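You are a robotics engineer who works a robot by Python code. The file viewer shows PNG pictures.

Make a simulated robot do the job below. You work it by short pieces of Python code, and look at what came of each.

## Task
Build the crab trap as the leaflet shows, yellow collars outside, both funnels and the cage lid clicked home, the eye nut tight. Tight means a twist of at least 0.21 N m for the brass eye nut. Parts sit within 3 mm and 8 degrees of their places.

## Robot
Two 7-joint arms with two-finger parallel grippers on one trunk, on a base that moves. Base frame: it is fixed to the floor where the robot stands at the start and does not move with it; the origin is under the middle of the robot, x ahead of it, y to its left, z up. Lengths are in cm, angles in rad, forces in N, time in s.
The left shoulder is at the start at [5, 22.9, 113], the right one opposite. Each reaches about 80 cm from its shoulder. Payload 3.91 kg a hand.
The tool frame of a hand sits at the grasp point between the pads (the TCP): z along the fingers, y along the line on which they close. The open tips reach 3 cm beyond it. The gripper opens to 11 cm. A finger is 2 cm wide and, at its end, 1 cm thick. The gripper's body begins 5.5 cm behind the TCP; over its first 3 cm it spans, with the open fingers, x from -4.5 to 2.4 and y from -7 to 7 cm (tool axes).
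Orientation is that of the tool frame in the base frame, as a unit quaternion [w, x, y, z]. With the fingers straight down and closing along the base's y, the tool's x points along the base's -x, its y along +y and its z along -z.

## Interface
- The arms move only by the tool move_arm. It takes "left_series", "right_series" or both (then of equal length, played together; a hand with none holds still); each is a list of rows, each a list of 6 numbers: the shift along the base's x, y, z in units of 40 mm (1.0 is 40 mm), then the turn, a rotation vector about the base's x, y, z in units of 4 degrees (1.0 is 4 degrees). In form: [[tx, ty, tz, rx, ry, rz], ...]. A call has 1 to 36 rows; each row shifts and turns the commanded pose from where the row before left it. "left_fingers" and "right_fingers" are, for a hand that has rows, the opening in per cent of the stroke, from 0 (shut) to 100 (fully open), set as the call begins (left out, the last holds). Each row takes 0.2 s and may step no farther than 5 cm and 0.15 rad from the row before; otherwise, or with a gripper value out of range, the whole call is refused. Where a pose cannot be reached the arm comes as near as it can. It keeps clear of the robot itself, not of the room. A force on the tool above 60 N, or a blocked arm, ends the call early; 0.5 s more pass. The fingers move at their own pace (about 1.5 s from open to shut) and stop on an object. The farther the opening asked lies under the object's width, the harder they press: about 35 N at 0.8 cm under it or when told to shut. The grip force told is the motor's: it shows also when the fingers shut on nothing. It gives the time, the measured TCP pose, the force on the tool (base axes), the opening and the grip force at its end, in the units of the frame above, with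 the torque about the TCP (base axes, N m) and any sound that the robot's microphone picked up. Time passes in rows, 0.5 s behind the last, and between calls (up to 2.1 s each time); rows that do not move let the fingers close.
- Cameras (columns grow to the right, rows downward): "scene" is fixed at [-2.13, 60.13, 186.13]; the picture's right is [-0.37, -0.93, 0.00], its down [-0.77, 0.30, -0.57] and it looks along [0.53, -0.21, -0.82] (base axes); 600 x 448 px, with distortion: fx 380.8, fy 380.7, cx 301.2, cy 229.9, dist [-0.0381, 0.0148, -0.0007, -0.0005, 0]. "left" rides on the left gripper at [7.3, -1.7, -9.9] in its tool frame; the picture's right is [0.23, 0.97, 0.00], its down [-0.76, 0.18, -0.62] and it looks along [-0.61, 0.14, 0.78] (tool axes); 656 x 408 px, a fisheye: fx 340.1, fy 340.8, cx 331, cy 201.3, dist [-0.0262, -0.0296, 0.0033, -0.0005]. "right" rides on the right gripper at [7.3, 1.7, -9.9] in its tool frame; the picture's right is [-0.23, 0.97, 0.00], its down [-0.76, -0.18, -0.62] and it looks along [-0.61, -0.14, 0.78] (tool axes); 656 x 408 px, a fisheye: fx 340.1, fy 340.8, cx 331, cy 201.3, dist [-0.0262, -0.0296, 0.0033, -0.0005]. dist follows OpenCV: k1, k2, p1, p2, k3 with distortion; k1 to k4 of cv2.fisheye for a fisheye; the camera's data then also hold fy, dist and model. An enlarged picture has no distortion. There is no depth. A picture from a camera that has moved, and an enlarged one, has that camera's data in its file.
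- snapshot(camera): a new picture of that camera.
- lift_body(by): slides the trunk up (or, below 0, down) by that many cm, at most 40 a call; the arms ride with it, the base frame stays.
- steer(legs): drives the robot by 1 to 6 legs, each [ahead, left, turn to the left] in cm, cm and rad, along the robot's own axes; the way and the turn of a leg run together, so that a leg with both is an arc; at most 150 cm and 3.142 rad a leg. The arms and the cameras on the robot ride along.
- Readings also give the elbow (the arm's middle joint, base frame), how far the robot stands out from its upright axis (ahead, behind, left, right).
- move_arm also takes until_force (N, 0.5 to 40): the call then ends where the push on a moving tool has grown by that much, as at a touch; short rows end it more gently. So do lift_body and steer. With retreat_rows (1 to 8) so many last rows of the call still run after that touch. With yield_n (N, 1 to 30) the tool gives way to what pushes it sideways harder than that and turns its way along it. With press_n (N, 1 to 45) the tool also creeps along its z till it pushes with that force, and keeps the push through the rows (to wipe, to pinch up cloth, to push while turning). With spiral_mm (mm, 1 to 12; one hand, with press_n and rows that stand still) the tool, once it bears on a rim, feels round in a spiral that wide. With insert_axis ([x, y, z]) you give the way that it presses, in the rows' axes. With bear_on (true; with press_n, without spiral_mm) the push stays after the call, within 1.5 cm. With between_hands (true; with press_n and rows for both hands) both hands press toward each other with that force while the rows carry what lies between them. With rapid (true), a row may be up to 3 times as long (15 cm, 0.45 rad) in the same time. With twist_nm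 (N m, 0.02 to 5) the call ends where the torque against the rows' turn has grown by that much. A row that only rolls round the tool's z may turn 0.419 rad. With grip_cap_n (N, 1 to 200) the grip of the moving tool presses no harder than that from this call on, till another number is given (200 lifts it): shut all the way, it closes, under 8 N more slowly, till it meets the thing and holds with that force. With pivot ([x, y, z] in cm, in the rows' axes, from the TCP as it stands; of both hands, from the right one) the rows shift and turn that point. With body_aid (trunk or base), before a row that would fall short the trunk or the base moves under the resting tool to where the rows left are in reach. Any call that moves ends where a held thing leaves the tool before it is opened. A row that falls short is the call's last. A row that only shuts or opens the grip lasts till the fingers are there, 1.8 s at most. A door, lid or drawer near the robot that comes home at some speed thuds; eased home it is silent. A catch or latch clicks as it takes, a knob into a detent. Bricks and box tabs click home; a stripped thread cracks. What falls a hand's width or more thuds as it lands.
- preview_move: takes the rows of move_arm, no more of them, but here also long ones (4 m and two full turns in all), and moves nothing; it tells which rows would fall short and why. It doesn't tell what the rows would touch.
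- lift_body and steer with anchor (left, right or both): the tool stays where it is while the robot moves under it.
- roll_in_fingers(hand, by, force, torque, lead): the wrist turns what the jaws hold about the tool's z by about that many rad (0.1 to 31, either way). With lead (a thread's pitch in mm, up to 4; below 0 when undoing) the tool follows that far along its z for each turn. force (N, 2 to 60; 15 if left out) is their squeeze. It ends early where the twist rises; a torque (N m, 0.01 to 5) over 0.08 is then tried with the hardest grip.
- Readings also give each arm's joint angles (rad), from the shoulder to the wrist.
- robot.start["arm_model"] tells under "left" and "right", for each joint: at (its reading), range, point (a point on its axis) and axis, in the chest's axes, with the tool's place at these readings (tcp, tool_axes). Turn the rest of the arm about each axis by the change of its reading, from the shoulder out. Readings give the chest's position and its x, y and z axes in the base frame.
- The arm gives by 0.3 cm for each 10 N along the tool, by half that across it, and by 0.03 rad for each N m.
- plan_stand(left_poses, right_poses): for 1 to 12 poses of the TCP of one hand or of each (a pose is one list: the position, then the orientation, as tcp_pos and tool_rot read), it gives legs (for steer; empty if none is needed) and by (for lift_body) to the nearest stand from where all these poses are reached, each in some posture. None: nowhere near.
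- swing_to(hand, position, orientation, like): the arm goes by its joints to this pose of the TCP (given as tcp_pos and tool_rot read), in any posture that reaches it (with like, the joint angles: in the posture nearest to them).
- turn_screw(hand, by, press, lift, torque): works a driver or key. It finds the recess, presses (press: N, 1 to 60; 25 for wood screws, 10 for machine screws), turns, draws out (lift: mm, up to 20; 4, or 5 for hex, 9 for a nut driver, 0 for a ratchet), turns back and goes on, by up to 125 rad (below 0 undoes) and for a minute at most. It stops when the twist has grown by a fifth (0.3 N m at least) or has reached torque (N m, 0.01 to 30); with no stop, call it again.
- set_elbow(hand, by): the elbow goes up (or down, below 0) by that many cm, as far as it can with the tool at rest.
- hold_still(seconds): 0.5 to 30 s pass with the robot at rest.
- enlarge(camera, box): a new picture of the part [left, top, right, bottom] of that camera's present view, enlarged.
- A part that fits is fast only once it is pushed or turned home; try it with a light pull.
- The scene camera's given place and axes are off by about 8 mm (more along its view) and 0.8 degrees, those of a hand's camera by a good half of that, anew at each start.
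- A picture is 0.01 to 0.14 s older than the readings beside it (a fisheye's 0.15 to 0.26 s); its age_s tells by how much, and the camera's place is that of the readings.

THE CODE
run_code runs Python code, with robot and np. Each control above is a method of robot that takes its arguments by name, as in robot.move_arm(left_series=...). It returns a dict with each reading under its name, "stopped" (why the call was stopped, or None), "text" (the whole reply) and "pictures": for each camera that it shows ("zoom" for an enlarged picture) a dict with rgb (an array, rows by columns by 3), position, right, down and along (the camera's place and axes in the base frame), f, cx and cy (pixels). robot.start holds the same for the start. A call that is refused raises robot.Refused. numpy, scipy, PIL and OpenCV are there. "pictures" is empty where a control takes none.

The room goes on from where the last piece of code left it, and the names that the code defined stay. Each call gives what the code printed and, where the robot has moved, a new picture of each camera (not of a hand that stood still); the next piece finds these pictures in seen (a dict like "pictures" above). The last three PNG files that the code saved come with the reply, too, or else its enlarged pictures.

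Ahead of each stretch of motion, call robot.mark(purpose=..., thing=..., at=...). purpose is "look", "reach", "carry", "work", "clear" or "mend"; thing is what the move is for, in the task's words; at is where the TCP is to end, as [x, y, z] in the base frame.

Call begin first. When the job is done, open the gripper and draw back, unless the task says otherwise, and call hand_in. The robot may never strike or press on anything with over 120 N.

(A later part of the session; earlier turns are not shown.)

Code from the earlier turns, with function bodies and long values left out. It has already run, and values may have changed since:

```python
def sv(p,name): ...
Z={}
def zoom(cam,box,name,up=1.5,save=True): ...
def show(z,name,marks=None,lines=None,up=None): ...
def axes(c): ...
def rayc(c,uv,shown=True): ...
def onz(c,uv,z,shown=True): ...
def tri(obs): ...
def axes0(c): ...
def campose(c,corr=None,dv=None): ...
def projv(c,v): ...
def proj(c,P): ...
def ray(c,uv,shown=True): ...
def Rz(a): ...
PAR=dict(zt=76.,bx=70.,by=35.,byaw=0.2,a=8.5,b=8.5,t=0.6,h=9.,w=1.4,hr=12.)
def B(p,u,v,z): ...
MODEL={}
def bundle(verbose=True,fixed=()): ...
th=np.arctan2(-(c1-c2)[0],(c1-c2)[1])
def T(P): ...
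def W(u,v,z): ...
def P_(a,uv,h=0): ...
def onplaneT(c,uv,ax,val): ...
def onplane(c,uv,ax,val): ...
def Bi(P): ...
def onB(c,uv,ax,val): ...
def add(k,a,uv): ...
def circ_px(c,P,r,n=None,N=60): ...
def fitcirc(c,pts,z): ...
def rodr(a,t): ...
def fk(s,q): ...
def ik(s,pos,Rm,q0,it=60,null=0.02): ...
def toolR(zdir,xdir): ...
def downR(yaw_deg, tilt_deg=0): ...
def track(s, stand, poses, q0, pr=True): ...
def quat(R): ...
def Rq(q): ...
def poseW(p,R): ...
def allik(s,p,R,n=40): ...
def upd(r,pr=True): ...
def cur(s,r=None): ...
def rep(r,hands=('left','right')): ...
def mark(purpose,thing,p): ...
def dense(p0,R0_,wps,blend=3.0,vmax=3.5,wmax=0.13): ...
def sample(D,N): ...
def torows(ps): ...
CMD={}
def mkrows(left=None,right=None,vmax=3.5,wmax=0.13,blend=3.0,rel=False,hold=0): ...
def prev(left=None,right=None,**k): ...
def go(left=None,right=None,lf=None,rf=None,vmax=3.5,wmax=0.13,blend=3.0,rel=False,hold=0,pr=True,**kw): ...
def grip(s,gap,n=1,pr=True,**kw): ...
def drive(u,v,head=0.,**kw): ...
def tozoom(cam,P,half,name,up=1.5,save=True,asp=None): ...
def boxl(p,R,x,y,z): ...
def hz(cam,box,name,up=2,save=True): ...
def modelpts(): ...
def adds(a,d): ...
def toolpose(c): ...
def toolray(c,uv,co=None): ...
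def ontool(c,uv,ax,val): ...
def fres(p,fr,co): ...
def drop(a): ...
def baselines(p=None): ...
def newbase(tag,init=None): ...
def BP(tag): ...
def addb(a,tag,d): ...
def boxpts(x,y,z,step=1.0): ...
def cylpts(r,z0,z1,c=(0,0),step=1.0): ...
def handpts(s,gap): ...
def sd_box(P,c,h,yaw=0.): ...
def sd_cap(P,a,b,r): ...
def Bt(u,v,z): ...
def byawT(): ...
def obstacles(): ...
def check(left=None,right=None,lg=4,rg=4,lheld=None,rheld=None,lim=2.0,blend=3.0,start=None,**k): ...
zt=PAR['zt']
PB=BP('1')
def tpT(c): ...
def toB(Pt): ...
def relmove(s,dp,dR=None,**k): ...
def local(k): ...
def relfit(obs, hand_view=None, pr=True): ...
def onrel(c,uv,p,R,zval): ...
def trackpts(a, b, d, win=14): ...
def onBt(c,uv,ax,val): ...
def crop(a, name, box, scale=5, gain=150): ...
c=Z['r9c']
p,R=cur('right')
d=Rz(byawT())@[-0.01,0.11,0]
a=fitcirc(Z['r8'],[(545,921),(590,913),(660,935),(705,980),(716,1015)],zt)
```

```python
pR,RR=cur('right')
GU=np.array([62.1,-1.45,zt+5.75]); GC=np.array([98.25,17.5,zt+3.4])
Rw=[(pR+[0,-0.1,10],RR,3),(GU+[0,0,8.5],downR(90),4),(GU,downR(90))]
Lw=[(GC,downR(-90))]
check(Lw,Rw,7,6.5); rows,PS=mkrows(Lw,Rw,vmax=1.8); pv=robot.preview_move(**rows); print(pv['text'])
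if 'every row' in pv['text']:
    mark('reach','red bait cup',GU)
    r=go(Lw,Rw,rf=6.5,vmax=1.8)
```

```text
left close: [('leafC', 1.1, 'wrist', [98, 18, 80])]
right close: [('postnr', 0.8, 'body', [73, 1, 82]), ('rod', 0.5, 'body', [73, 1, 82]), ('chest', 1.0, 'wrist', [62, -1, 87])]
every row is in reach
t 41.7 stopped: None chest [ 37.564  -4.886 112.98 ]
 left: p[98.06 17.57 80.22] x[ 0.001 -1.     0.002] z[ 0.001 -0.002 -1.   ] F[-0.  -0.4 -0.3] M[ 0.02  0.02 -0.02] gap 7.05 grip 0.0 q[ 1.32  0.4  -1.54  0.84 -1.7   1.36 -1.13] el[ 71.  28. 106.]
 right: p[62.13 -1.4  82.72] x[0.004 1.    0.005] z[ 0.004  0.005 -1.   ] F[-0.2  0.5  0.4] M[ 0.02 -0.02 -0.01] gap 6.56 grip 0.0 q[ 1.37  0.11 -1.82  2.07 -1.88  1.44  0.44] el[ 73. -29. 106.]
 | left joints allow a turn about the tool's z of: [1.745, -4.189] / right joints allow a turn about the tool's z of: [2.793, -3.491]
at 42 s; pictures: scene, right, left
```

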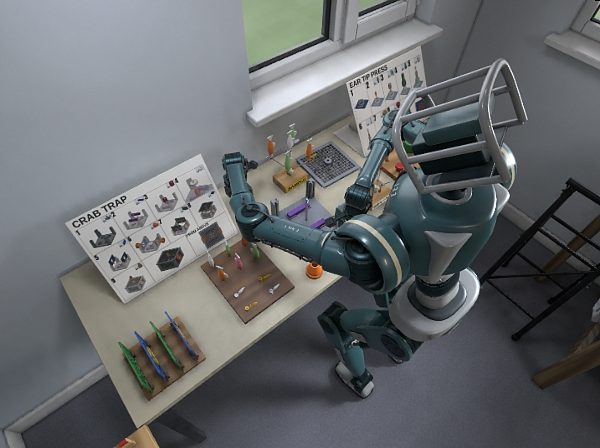

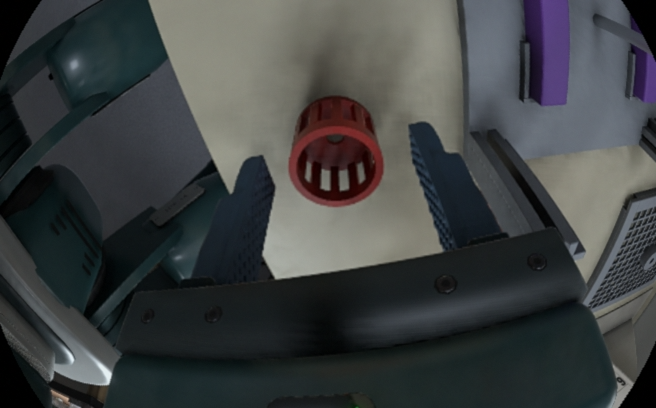

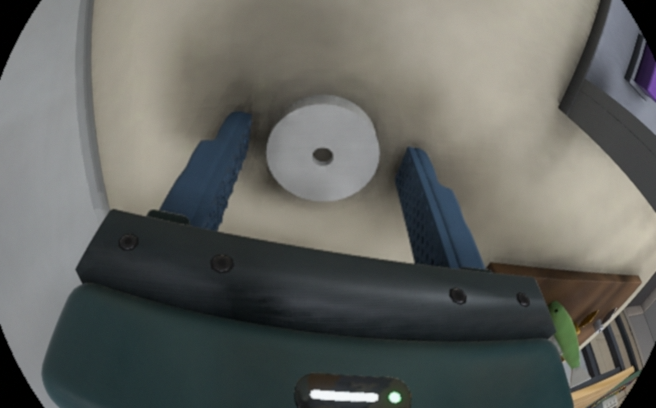

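```python
r=upd(robot.move_arm(left_series=[[0.]*6],right_series=[[0.]*6],left_fingers=4.3/11*100,right_fingers=3.5/11*100))
pR,RR=cur('right'); pL,RL=cur('left')
cupP=cylpts(2.1,2.2,5.8,step=0.5)
HU=Bt(0,0,12.44+5.8+1.2)
Rw=[(pR+[0,0,8],RR,3),((67,0,98),downR(90),4),(HU+[0,0,1.5],downR(90),2),(HU,downR(90))]
check(None,Rw,rg=4.2,rheld=cupP); prev(None,Rw,vmax=2.5)
```

```text
t 42.9 stopped: None chest [ 37.564  -4.886 112.98 ]
 left: p[98.06 17.56 80.21] x[ 0.001 -1.     0.002] z[ 0.001 -0.002 -1.   ] F[-0.2  0.7 -0.4] M[0.01 0.05 0.03] gap 4.9 grip 20.8 q[ 1.32  0.4  -1.54  0.84 -1.7   1.36 -1.13] el[ 71.  28. 106.]
 right: p[62.17 -1.43 82.71] x[0.004 1.    0.005] z[ 0.004  0.005 -1.   ] F[-0.7 -0.3  0.3] M[ 0.01 -0.01  0.03] gap 4.04 grip 20.5 q[ 1.37  0.11 -1.82  2.07 -1.89  1.44  0.44] el[ 73. -29. 106.]
 | left joints allow a turn about the tool's z of: [1.745, -4.189] / right joints allow a turn about the tool's z of: [2.793, -3.491]
right close: [('chest', 1.0, 'wrist', [62, -1, 83])]
rows 14 preview: every row is in reach
at 43 s; pictures: scene, right, left
```

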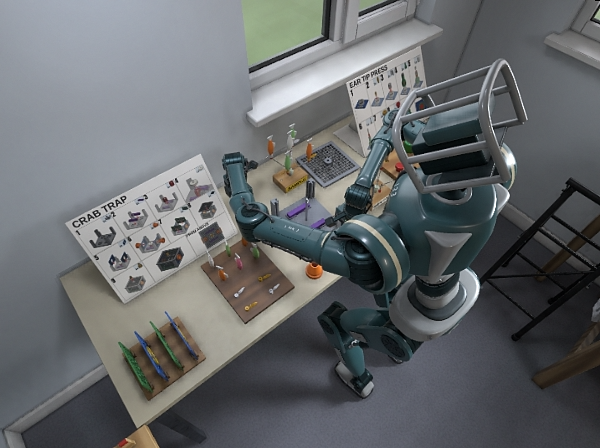

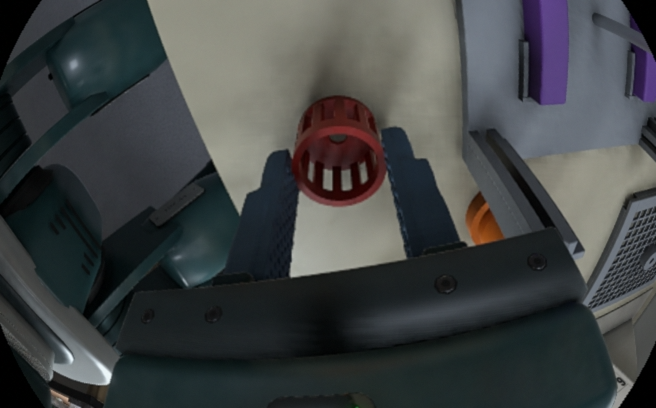

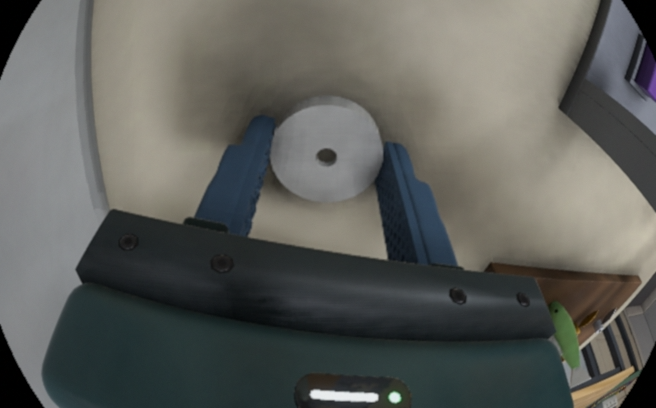

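```python
mark('carry','red bait cup',Bt(0,0,7.2))
r=go(None,Rw,vmax=2.5)
z=hz('right',[200,0,460,230],'r10',2,save=False); show(z,'r10',marks=[f(PAR) for k,f in MODEL.items() if k.endswith('@1')])
```

```text
t 46.1 stopped: None chest [ 37.564  -4.886 112.99 ]
 right: p[78.09  3.85 96.33] x[-0.006  1.     0.002] z[-0.001  0.002 -1.   ] F[ 0.7 -1.2  0.2] M[-0.01  0.01  0.02] gap 4.04 grip 21.1 q[ 1.59  0.01 -1.52  1.49 -1.56  1.62 -0.09] el[ 74. -26. 114.]
 | right joints allow a turn about the tool's z of: [3.142, -2.793]
at 46 s; pictures: scene, right, r10.png
```

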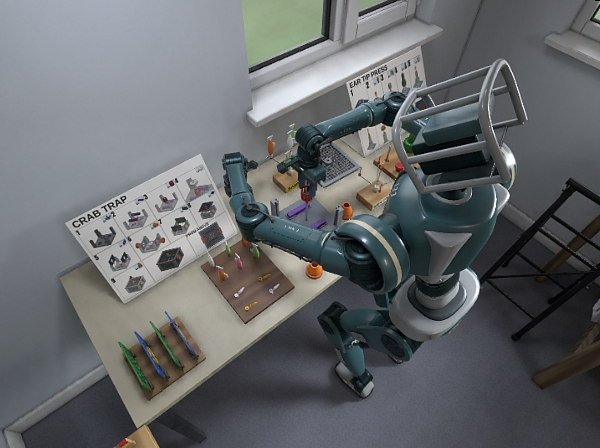

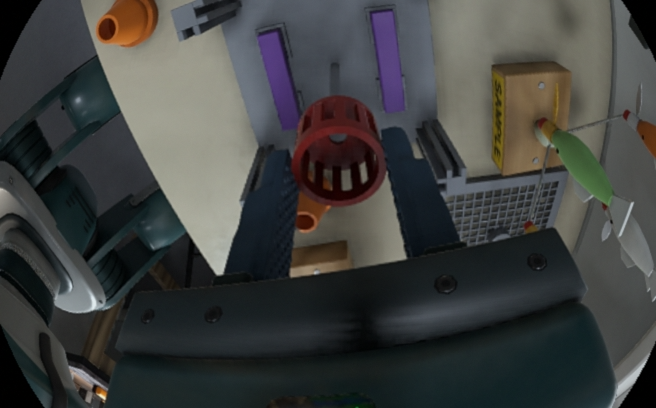

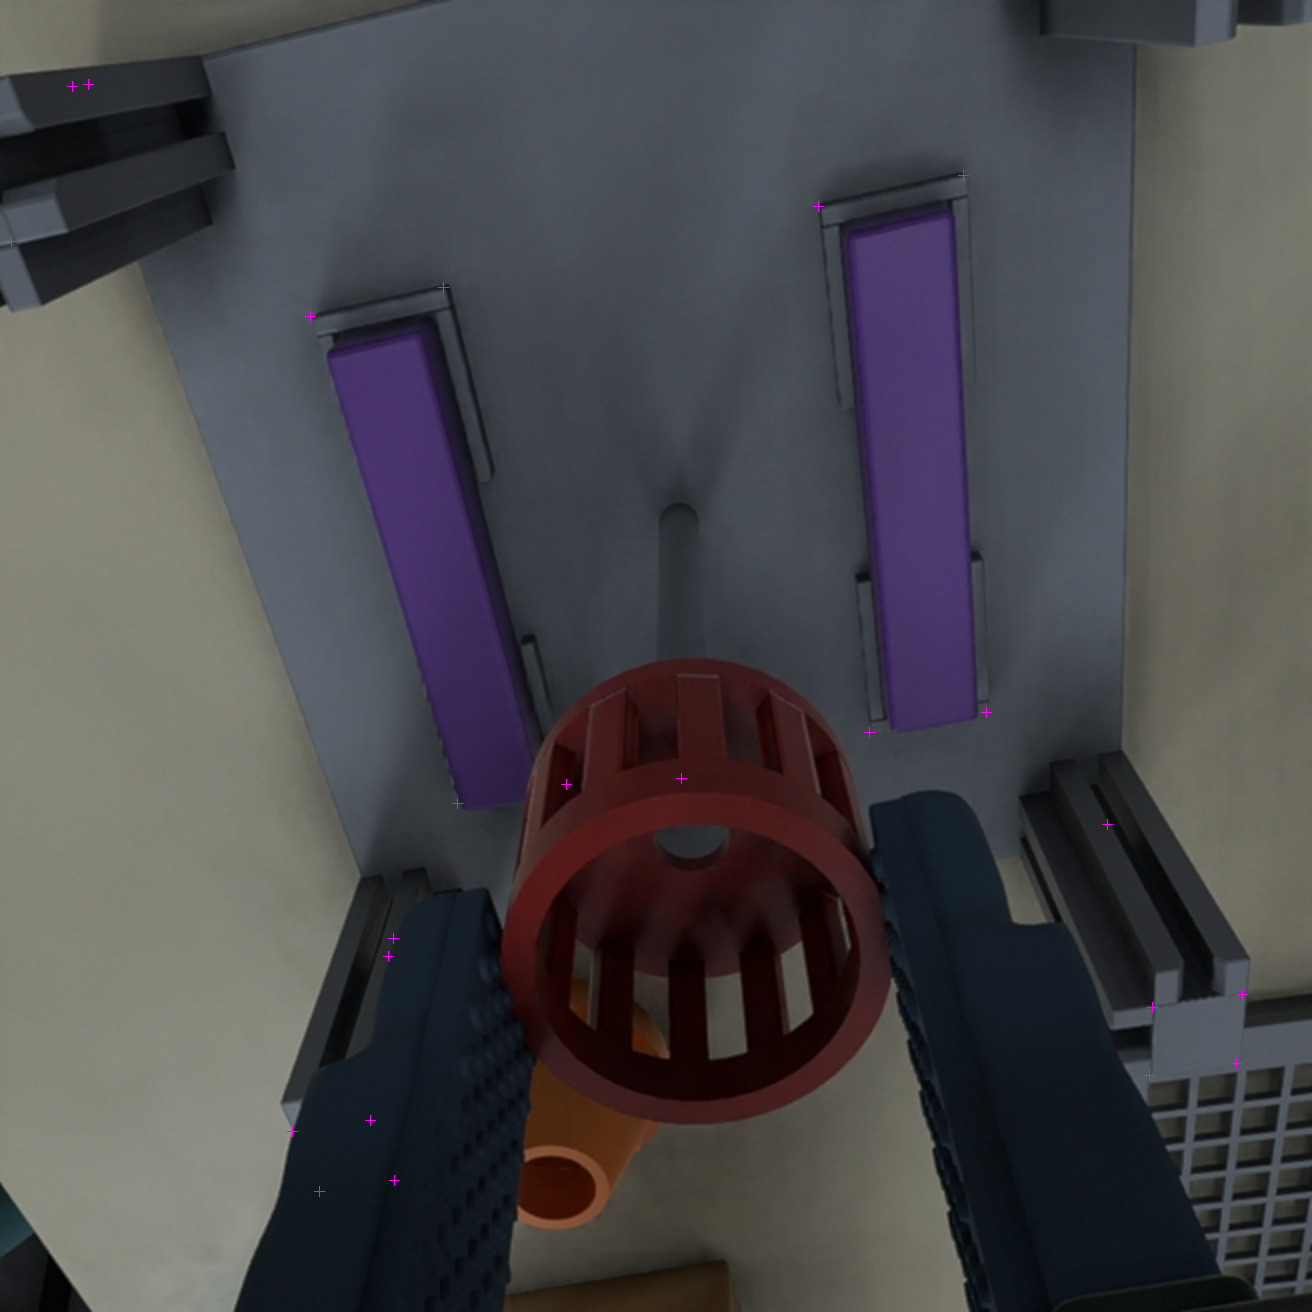

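```python
d10={'fo_nl':(314,317),'fi_nl':(447,287),'fi_fl':(821,206),'fo_fl':(966,174),'posti_fr':(1155,1006),'postu_fr':(1244,994),'post_fr':(1239,1064),'postv_fr':(1152,1074),'posti_nl':(13,242)}
p,R=relfit([('r10',d10)]); print(p,R[:,0],R[:,2])
def circtool(c,pts,zv):
    P=np.array([ontool(c,uv,2,zv) for uv in pts])[:,:2]
    A=np.c_[2*P,np.ones(len(P))]; s=np.linalg.lstsq(A,(P**2).sum(1),rcond=None)[0]
    return np.array([s[0],s[1],zv]),np.sqrt(s[2]+s[0]**2+s[1]**2)
c=Z['r10']
for zv in (2.1,2.2,2.3): print('rim',circtool(c,[(695,792),(695,1124),(501,958),(893,958),(560,838),(830,838),(560,1078),(835,1076)],zv),circtool(c,[(697,823),(697,1101),(536,960),(861,960)],zv))
print('bottom',circtool(c,[(692,658),(600,686),(785,684),(545,742),(840,742)],5.78),'hole',circtool(c,[(653,838),(730,838),(692,871),(665,862),(719,862)],5.35))
hole=circtool(c,[(692,658),(600,686),(785,684),(545,742),(840,742)],5.78)[0]; print('hole in base',p+R@hole)
addb('r10','1',d10)
```

```text
relfit shift [-0.002 -0.009  0.     0.     0.003 -0.002] res [0.01 0.02 0.   0.01 0.01 2.12 0.01 2.09 0.01]
[ 0.121  0.044 19.359] [-0.046  0.999  0.003] [-0.005  0.003 -1.   ]
rim (array([-0.036,  0.012,  2.1  ]), np.float64(2.0781829589006557)) (array([-0.034,  0.033,  2.1  ]), np.float64(1.73327125087384))
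rim (array([-0.1, -0. ,  2.2]), np.float64(2.0950647484159606)) (array([-0.098,  0.021,  2.2  ]), np.float64(1.7473512048571307))
rim (array([-0.165, -0.012,  2.3  ]), np.float64(2.111946537931265)) (array([-0.163,  0.009,  2.3  ]), np.float64(1.7614311588404215))
bottom (array([-0.122,  0.004,  5.78 ]), np.float64(2.087966407644105)) hole (array([-0.145, -0.006,  5.35 ]), np.float64(0.48304954805898115))
hole in base [ 0.1   -0.06  13.579]
at 46 s; pictures: none, as the robot has not moved
```

```python
d10['postu_fr'],d10['postv_fr']=d10['postv_fr'],d10['postu_fr']; addb('r10','1',d10)
p,R=relfit([('r10',d10)]); hole=np.array([-0.125,0.003,5.78]); e=p+R@hole; print('hole in base',e)
pc,Rc=CMD['right']; d=Rz(byawT())@[-e[0],-e[1],0]
down=p[2]-(12.44-5.5+0.25)
print('descend',down)
r=go(right=[(pc+d+[0,0,-0.7],Rc,0),(pc+d+[0,0,-2.2],Rc)],vmax=0.4,rel=True,until_force=3)
if not r['stopped']:
    r=go(right=[(pc+d+[0,0,-down],Rc)],vmax=0.6,rel=True,until_force=4)
```

```text
relfit shift [-0.015  0.006  0.014 -0.     0.002 -0.001] res [0.01 0.01 0.   0.01 0.01 0.02 0.02 0.02 0.02]
hole in base [ 0.092 -0.052 13.593]
descend 12.183299972971875
t 48.0 stopped: None chest [ 37.564  -4.886 112.98 ]
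 right: p[77.97  3.84 94.09] x[-0.006  1.     0.002] z[-0.001  0.002 -1.   ] F[0.1 0.3 1. ] M[-0.   -0.03  0.02] gap 4.04 grip 20.6 q[ 1.55  0.01 -1.55  1.5  -1.59  1.59 -0.09] el[ 74. -26. 112.]
 | right joints allow a turn about the tool's z of: [3.142, -2.793]
t 50.1 stopped: stopped in row 7 (right hand): the force on the tool changed by as much as was asked; the commanded pose now lies on the row's line, as far along as the tool got chest [ 37.564  -4.886 112.98 ]
 right: p[78.08  3.94 91.3 ] x[-0.004  1.    -0.003] z[-0.    -0.003 -1.   ] F[ 1.  -0.  -0.1] M[-0.02 -0.03 -0.01] gap 4.04 grip 20.6 q[ 1.51  0.   -1.59  1.48 -1.63  1.55 -0.09] el[ 74. -26. 111.]
 | right joints allow a turn about the tool's z of: [3.142, -2.793] / stopped in row 7 (right hand): the force on the tool changed by as much as was asked; the commanded pose now lies on the row's line, as far along as the tool got
at 50 s; pictures: scene, right
```

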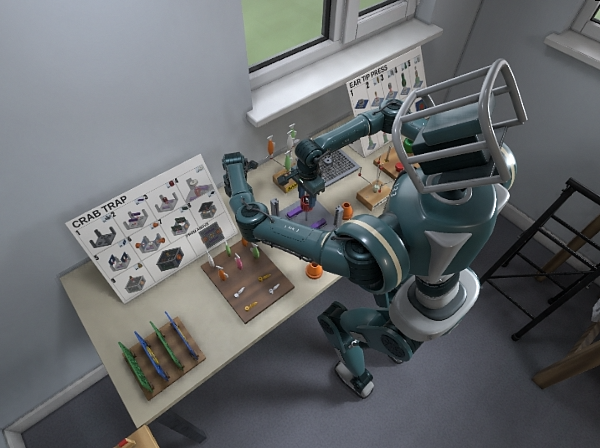

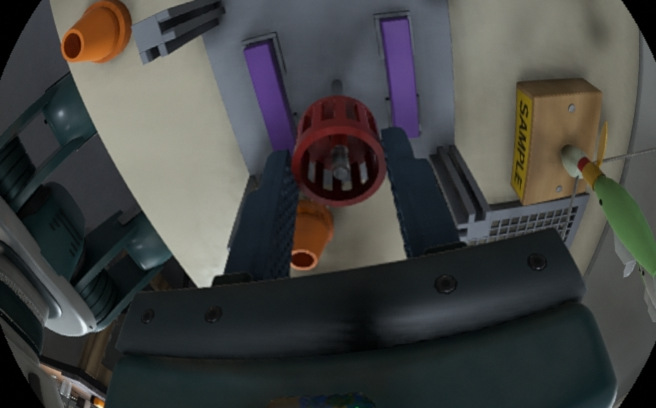

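```python
z=hz('right',[270,70,410,210],'r11',1.5)
```

```text
at 50 s; pictures: r11.png
```

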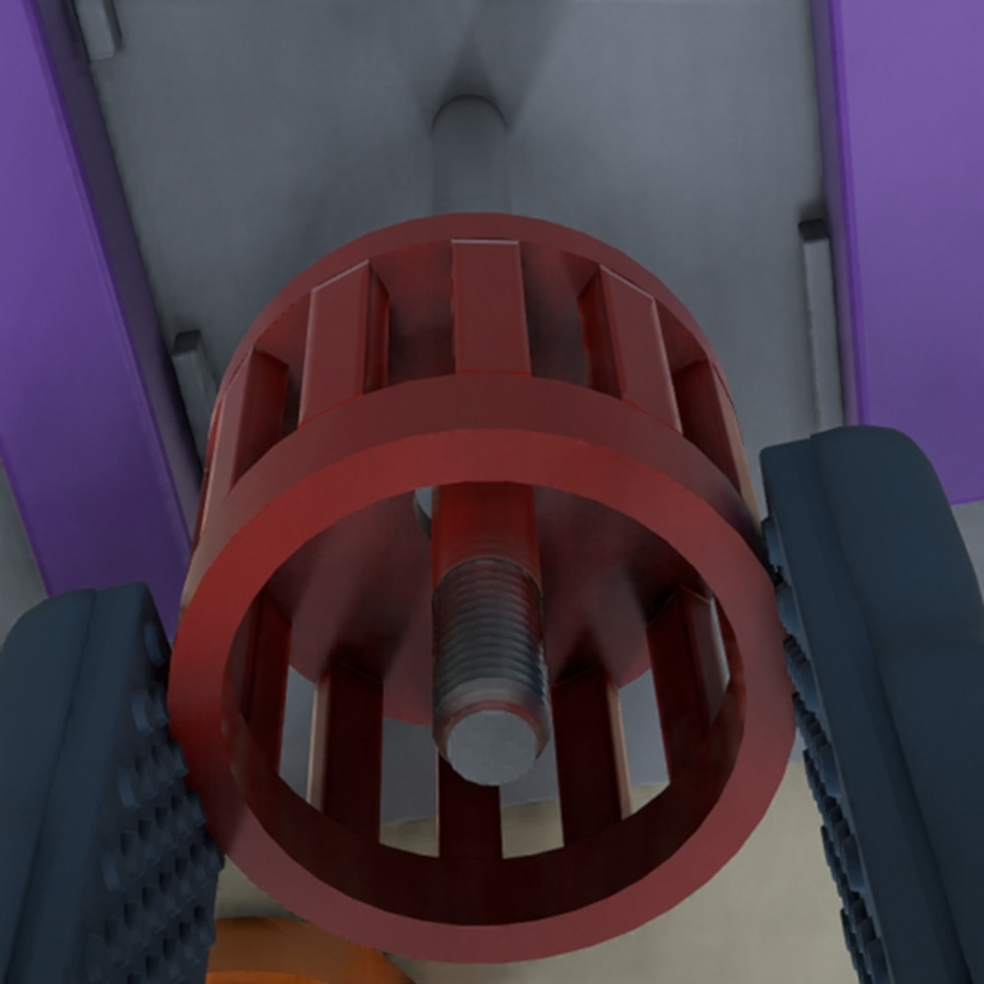

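```python
pc,Rc=cur('right'); zr=pc[2]-(zt+12.44)
tip=ontool(Z['r11'],(492,748),2,zr); print('rod tip in tool',tip, circtool(Z['r11'],[(447,746),(538,748),(492,711),(492,785)],zr))
print('rim',circtool(Z['r11'],[(490,428),(480,963),(168,700),(797,715)],2.2))
off=tip-np.array([-0.11,0.0,zr]); d=Rc@np.array([off[0],off[1],0]); print('shift',d)
CMD['right']=(pc,Rc); down=pc[2]-(zt+12.44-5.5+0.25)
r=go(right=[(pc+d+[0,0,-0.5],Rc,0),(pc+d+[0,0,-down],Rc)],vmax=0.6,rel=True,until_force=6)
```

```text
rod tip in tool [-0.17   0.05   1.936] (array([-0.174,  0.052,  1.936]), np.float64(0.2962046783702309))
rim (array([-0.107,  0.006,  2.2  ]), np.float64(2.0962510695907217))
shift [ 0.05 -0.06  0.  ]
t 53.7 stopped: None chest [ 37.567  -4.876 112.99 ]
 right: p[78.05  3.88 84.3 ] x[-0.004  1.     0.   ] z[ 0.  0. -1.] F[1.3 3.1 1.1] M[ 0.14 -0.07 -0.01] gap 4.04 grip 20.8 q[ 1.4  -0.   -1.69  1.44 -1.73  1.44 -0.1 ] el[ 73. -26. 108.]
 | right joints allow a turn about the tool's z of: [3.142, -2.793]
at 54 s; pictures: scene, right
```

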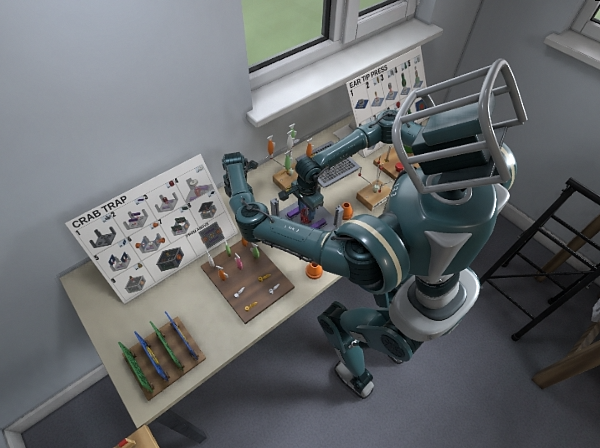

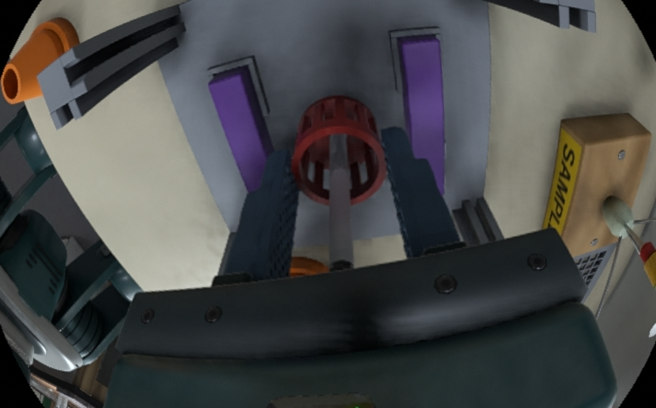

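```python
mark('clear','red bait cup',(70,-20,102))
r=grip('right',5.5)
pR,RR=cur('right'); pL,RL=cur('left')
capP=cylpts(2.5,2.2,3.3,step=0.5)
HC=Bt(0,0,12.44+3.3+1.0)
Rw=[(pR+[0,0,10.5],RR,2),((73,-8,101),downR(110),4),((69,-21,103),downR(150))]
Lw1=[(pL+[-0.5,0,8],RL,3),((93,17.5,94.5),RL)]
check(Lw1,Rw,4.9,5.5,capP); prev(Lw1,Rw,vmax=2.8)
mark('carry','white cup lid',Bt(0,0,7.2))
r=go(Lw1,Rw,vmax=2.8,pr=False)
Lw2=[((82,7,95),RL,3),(HC,RL)]
check(Lw2,None,4.9,5.5,capP)
r=go(Lw2,None,vmax=2.5,rel=True); rep(r,('right',))
z=hz('left',[200,0,460,230],'l12',2,save=False); show(z,'l12',marks=[f(PAR) for k,f in MODEL.items() if k.endswith('@1')])
```

```text
t 54.4 stopped: None chest [ 37.561  -4.895 112.98 ]
 right: p[78.02  3.74 84.17] x[-0.004  1.     0.   ] z[ 0.  0. -1.] F[ 0.5 -0.5  0.6] M[-0.01 -0.01  0.03] gap 5.56 grip 0.1 q[ 1.4  -0.   -1.69  1.44 -1.73  1.44 -0.1 ] el[ 73. -26. 107.]
 | right joints allow a turn about the tool's z of: [3.142, -2.793]
left close: [('leafC', 1.0, 'wrist', [98, 18, 80])]
right close: [('rod', 0.4, 'body', [78, 4, 84])]
rows 16 preview: every row is in reach
left close: [('rod', 1.7, 'held', [80, 5, 94])]
t 60.5 stopped: None chest [ 37.561  -4.895 112.98 ]
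 left: p[77.99  3.89 93.71] x[ 0.001 -1.     0.002] z[ 0.004 -0.002 -1.   ] F[0.5 1.  0.7] M[ 0.01 -0.01 -0.01] gap 4.9 grip 20.9 q[ 1.48  0.55 -1.48  1.92 -1.63  1.64 -0.21] el[ 70.  33. 111.]
 | left joints allow a turn about the tool's z of: [2.793, -3.142]
t 60.5 stopped: None chest [ 37.561  -4.895 112.98 ]
 right: p[ 69.06 -20.9  103.04] x[-0.865  0.501 -0.004] z[ 0.002 -0.005 -1.   ] F[-0.6  0.7  0.2] M[-0.01  0.03  0.01] gap 5.56 grip 0.0 q[ 1.61  0.85 -1.26  2.3  -1.32  1.81 -1.13] el[ 64. -50. 114.]
 | left joints allow a turn about the tool's z of: [2.793, -3.142]
at 61 s; pictures: scene, right, left, l12.png
```

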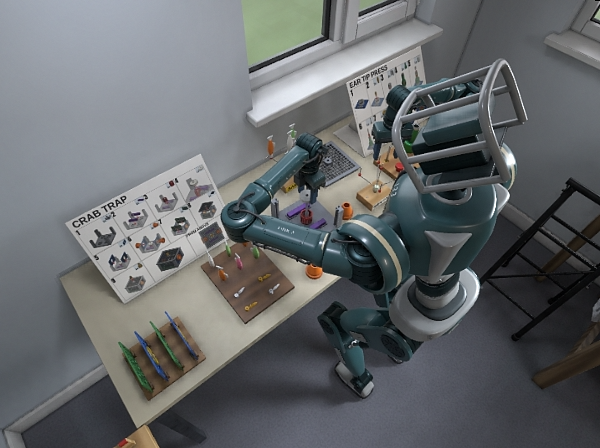

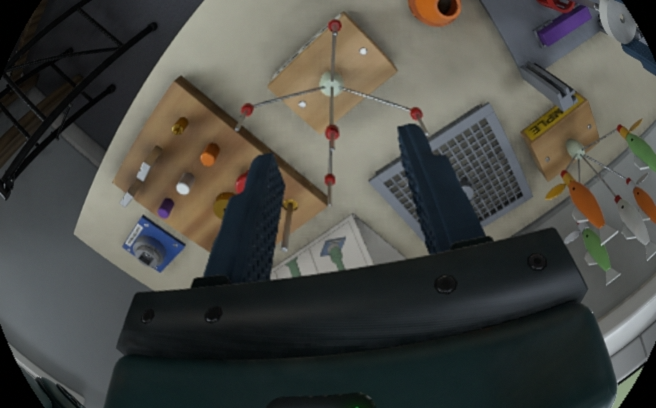

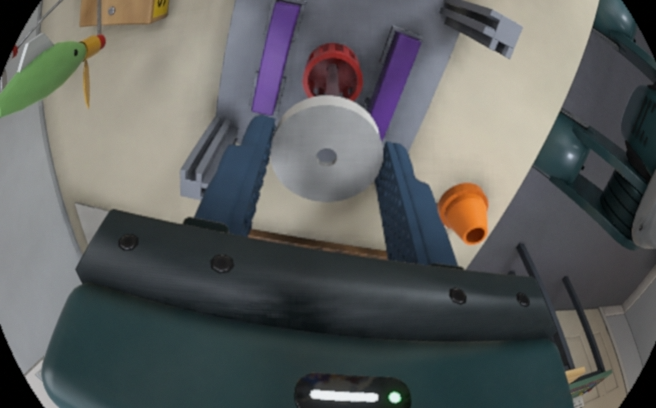

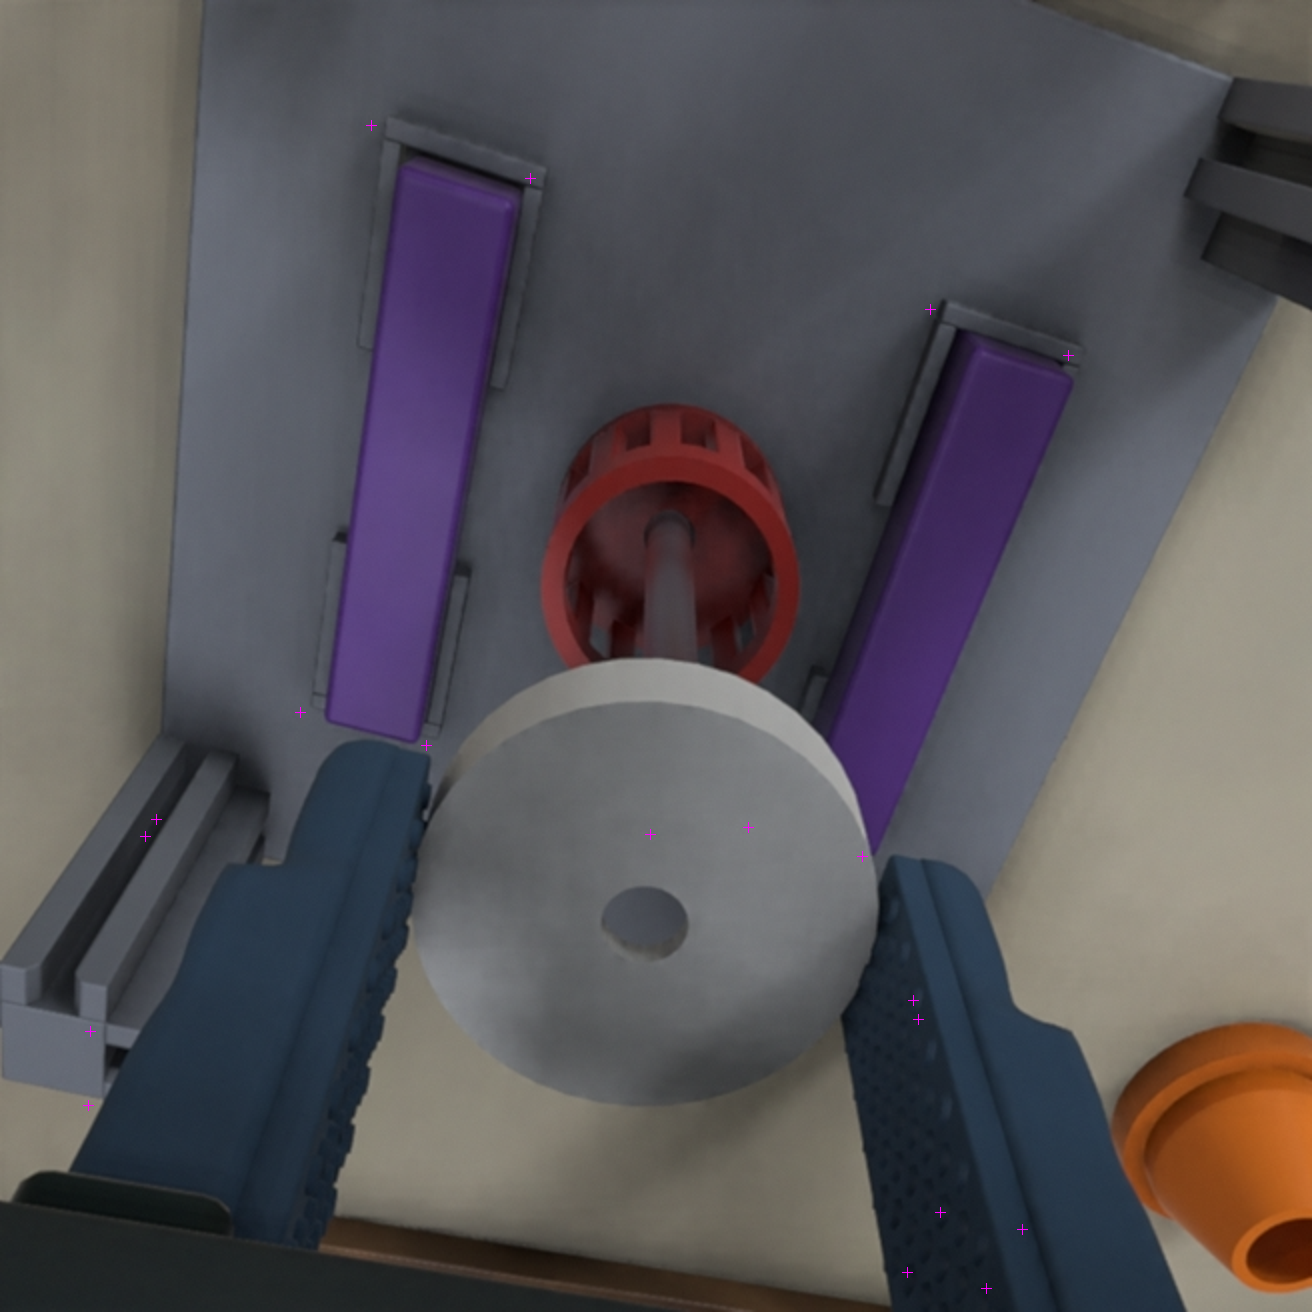

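```python
d12={'fo_fr':(387,116),'fi_fr':(547,170),'fi_nr':(947,300),'fo_nr':(1085,347),'posti_fl':(107,1020),'postu_fl':(104,1097),'post_fl':(3,1078),(-6.57,-8.76,0.8):(1233,77),(-8.76,-6.57,0.8):(1278,295),(8.76,6.57,0.8):(161,732)}
p,R=relfit([('l12',d12)]); print(p,R[:,0],R[:,2])
c=Z['l12']
for zv in (2.2,2.3,2.4): print('top',circtool(c,[(645,701),(645,1106),(414,905),(878,905)],zv),circtool(c,[(645,885),(645,962),(601,923),(689,923)],zv))
print('bottom',circtool(c,[(645,658),(550,678),(745,678),(470,730),(820,735)],3.3))
hole=circtool(c,[(645,885),(645,962),(601,923),(689,923)],2.3)[0]; e=p+R@hole; print('hole in base',e)
print('cup rim',fitcirc(c,[(670,456),(541,580),(800,580),(580,492),(760,490)],zt+4.4))
```

```text
relfit shift [0.237 0.158 0.097 0.001 0.002 0.003] res [0.02 0.02 0.03 0.02 0.04 0.02 0.04 0.05 0.18 0.04]
[ 0.266  0.159 16.819] [ 0.043 -0.999 -0.001] [-0.002  0.    -1.   ]
top (array([ 0.008, -0.009,  2.2  ]), np.float64(2.4505182272320982)) (array([ 0.01 , -0.022,  2.2  ]), np.float64(0.46890446225074767))
top (array([-0.051,  0.003,  2.3  ]), np.float64(2.469918283883204)) (array([-0.049, -0.01 ,  2.3  ]), np.float64(0.4726166456699643))
top (array([-0.11 ,  0.016,  2.4  ]), np.float64(2.4893183405343087)) (array([-0.108,  0.003,  2.4  ]), np.float64(0.476328829089182))
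bottom (array([-0.049, -0.018,  3.3  ]), np.float64(2.512648683237266))
hole in base [ 0.268  0.21  14.519]
cup rim (array([72.402, 28.795, 81.324]), np.float64(2.110190930799124))
at 61 s; pictures: none, as the robot has not moved
```

```python
def setbase(p,R,c):
    # make the base model agree with a relative fit (tool pose p,R in the base's frame) from picture c
    global PB
    pt,Rt=tpT(c); Rb=Rt@R.T; yaw=np.arctan2(Rb[1,0],Rb[0,0]); o=W(*(pt-Rz(yaw)@p))
    PB={**PAR,'bx':o[0],'by':o[1],'byaw':yaw+th}; print('base',Bt(0,0,0),np.degrees(yaw))
pc,Rc=CMD['left']; d=Rz(byawT())@[-e[0],-e[1],0]
setbase(p,R,Z['l12'])
r=go(left=[(pc+d+[0,0,-0.9],Rc,0),(pc+d+[0,0,-3.2],Rc)],vmax=0.4,rel=True,until_force=4)
z=hz('left',[255,80,395,220],'l13',1.2)
```

```text
base [77.818  3.635 76.924] -2.5468728656222104
t 62.5 stopped: stopped in row 7 (left hand): the force on the tool changed by as much as was asked; the commanded pose now lies on the row's line, as far along as the tool got chest [ 37.555  -4.882 112.98 ]
 left: p[77.83  3.54 92.19] x[ 0.001 -1.     0.002] z[ 0.004 -0.002 -1.   ] F[ 0.3 -0.   0.1] M[ 0.03 -0.01  0.  ] gap 4.9 grip 20.9 q[ 1.46  0.55 -1.5   1.92 -1.66  1.61 -0.21] el[ 70.  32. 110.]
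 | left joints allow a turn about the tool's z of: [2.793, -3.316] / stopped in row 7 (left hand): the force on the tool changed by as much as was asked; the commanded pose now lies on the row's line, as far along as the tool got
at 63 s; pictures: scene, left, l13.png
```

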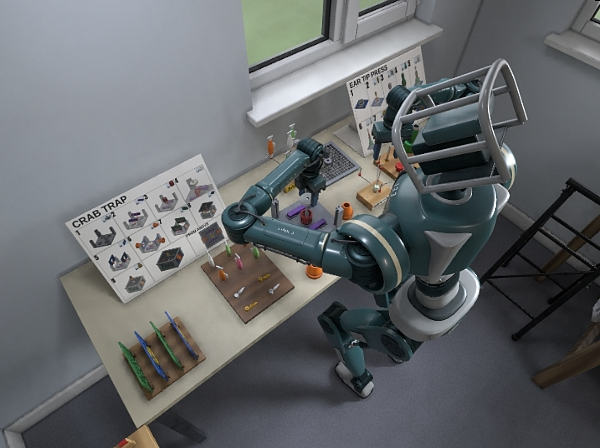

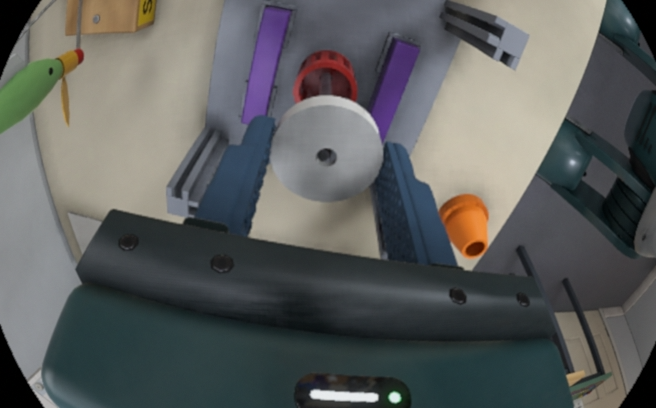

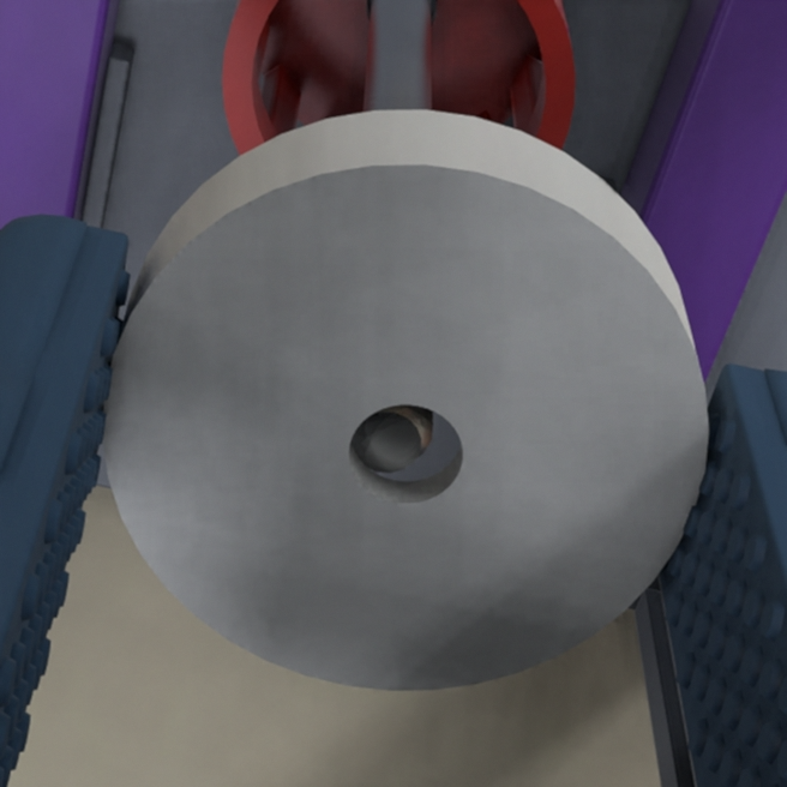

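```python
pc,Rc=cur('left'); zr=pc[2]-(zt+12.44); c=Z['l13']
tip=ontool(c,(390,441),2,zr); hole=circtool(c,[(406,404),(406,502),(349,453),(463,453)],2.3)[0]; low=circtool(c,[(406,481),(365,468),(447,468),(352,447)],2.7)
print(zr,tip,hole,low)
off=tip-hole; d=Rc@np.array([off[0],off[1],0]); print('shift',d); CMD['left']=(pc,Rc)
r=go(left=[(pc+d,Rc,0),(pc+d+[0,0,-2.5],Rc)],vmax=0.35,rel=True,until_force=4)
z=hz('left',[255,80,395,220],'l14',1.2)
```

```text
2.825768498516524 [-0.266 -0.107  2.826] [-0.049 -0.011  2.3  ] (array([-0.08 , -0.006,  2.7  ]), np.float64(0.486474256266442))
shift [ 0.096  0.217 -0.   ]
t 63.9 stopped: stopped in row 4 (left hand): the force on the tool changed by as much as was asked; the commanded pose now lies on the row's line, as far along as the tool got chest [ 37.564  -4.886 112.98 ]
 left: p[77.85  3.8  92.09] x[ 0.001 -1.     0.002] z[ 0.001 -0.002 -1.   ] F[ 1.3 -0.1  0.1] M[0.   0.   0.02] gap 4.9 grip 21.0 q[ 1.45  0.55 -1.5   1.92 -1.66  1.61 -0.22] el[ 70.  33. 110.]
 | left joints allow a turn about the tool's z of: [2.793, -3.316] / stopped in row 4 (left hand): the force on the tool changed by as much as was asked; the commanded pose now lies on the row's line, as far along as the tool got
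at 64 s; pictures: scene, l14.png
```

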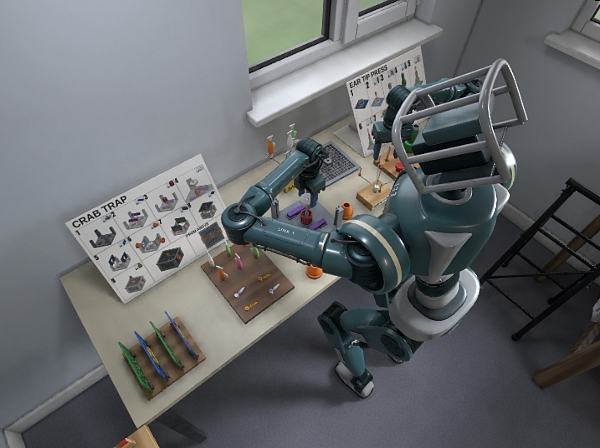

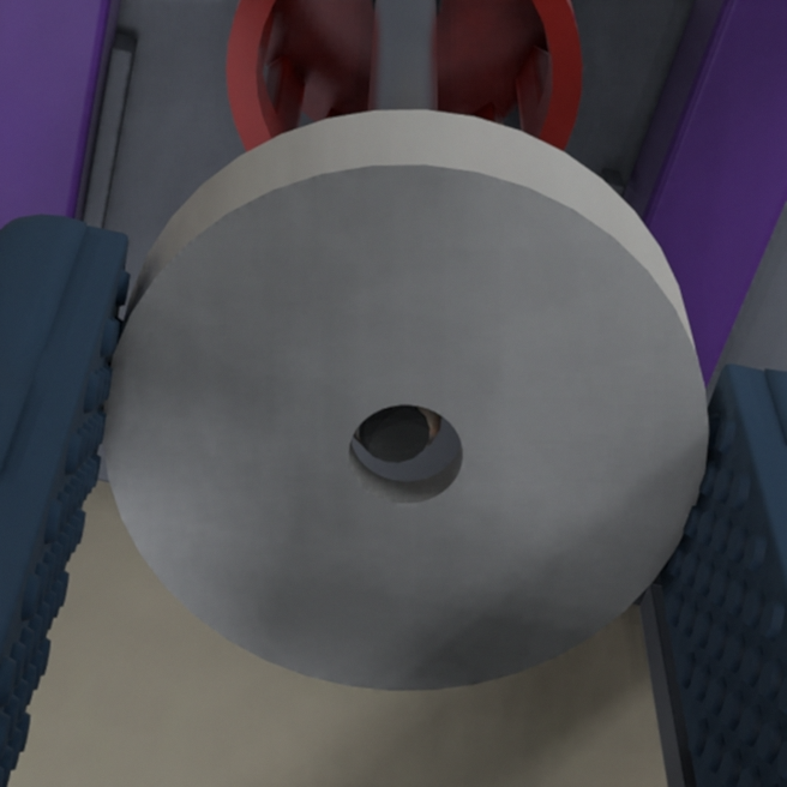

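```python
pc,Rc=cur('left'); c=Z['l14']
tip=circtool(c,[(359,432),(429,430),(394,462),(370,453),(418,453)],2.78); print(tip,low)
off=tip[0]-low[0]; d=Rc@np.array([off[0],off[1],0]); print('shift',d); CMD['left']=(pc,Rc)
r=go(left=[(pc+d+[0,0,0.03],Rc,0),(pc+d+[0,0,-2.5],Rc)],vmax=0.3,rel=True,until_force=4)
z=hz('left',[255,80,395,220],'l15',1.2)
```

```text
(array([-0.142, -0.1  ,  2.78 ]), np.float64(0.2955624072458309)) (array([-0.08 , -0.006,  2.7  ]), np.float64(0.486474256266442))
shift [0.094 0.062 0.   ]
t 66.2 stopped: None chest [ 37.567  -4.908 112.99 ]
 left: p[78.02  3.77 89.61] x[ 0.001 -1.     0.003] z[ 0.002 -0.003 -1.   ] F[ 2.8 -2.9  0.1] M[-0.04 -0.03 -0.01] gap 4.9 grip 20.6 q[ 1.41  0.55 -1.53  1.91 -1.72  1.57 -0.22] el[ 69.  33. 109.]
 | left joints allow a turn about the tool's z of: [2.793, -3.316]
at 66 s; pictures: scene, left, l15.png
```

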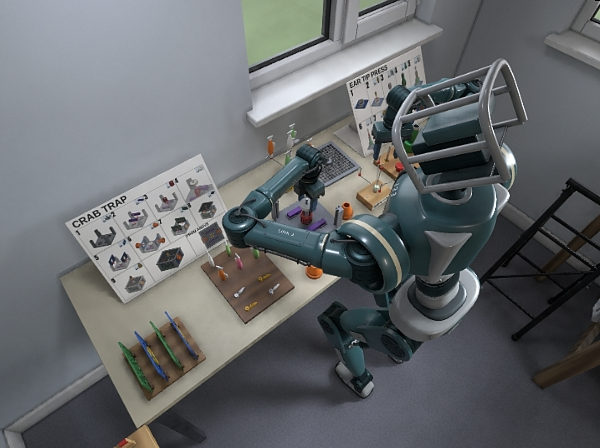

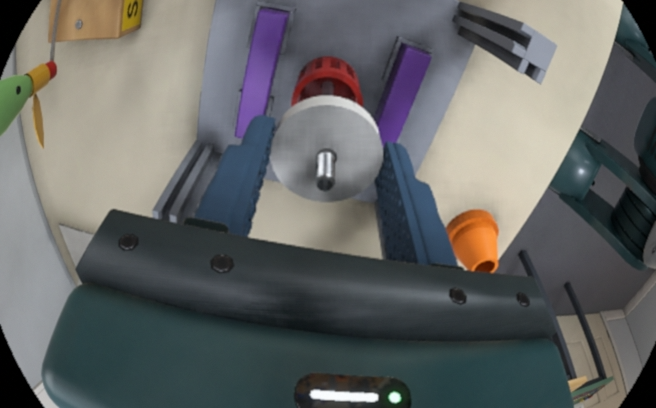

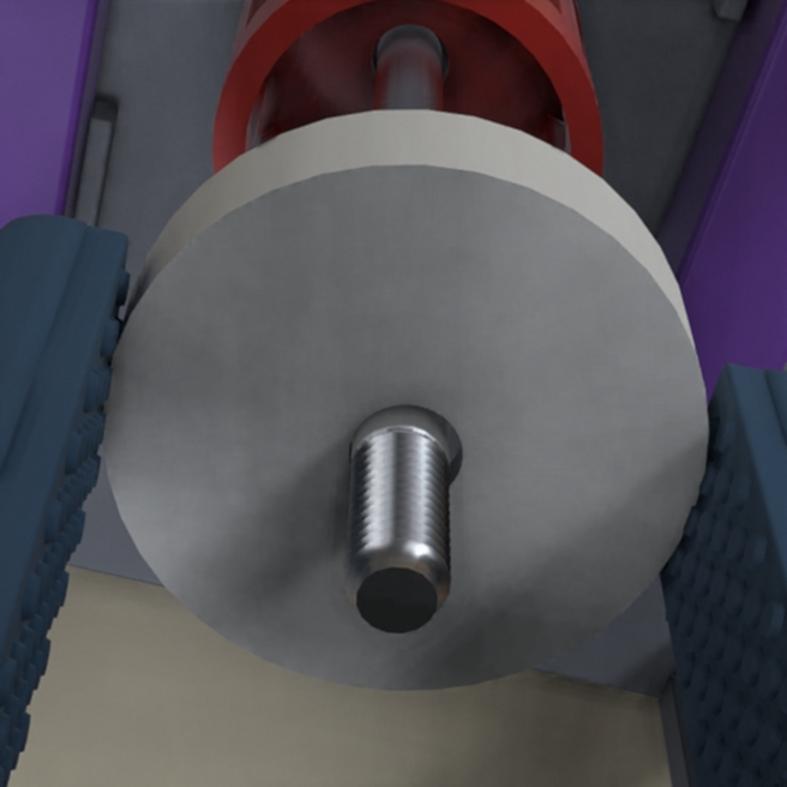

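```python
pc,Rc=CMD['left']; zc=cur('left')[0][2]; d=np.array([0.09,-0.09,0]); down=zc-(zt+7.1)
r=go(left=[(pc+d+[0,0,-0.4],Rc,0),(pc+d+[0,0,-down],Rc)],vmax=0.5,rel=True,until_force=5)
z=tozoom('scene',B(PB,0,0,4),14,'s16',1.5)
```

```text
t 69.5 stopped: stopped in row 14 (left hand): the force on the tool changed by as much as was asked; the commanded pose now lies on the row's line, as far along as the tool got chest [ 37.551  -4.892 112.98 ]
 left: p[78.17  3.84 84.28] x[ 0.001 -1.     0.   ] z[ 0.  0. -1.] F[-1.1 -0.8  1.5] M[ 0.01  0.04 -0.05] gap 4.9 grip 20.7 q[ 1.32  0.54 -1.59  1.86 -1.82  1.49 -0.24] el[ 69.  32. 106.]
 | left joints allow a turn about the tool's z of: [2.793, -3.316] / stopped in row 14 (left hand): the force on the tool changed by as much as was asked; the commanded pose now lies on the row's line, as far along as the tool got
at 70 s; pictures: scene, left, s16.png
```

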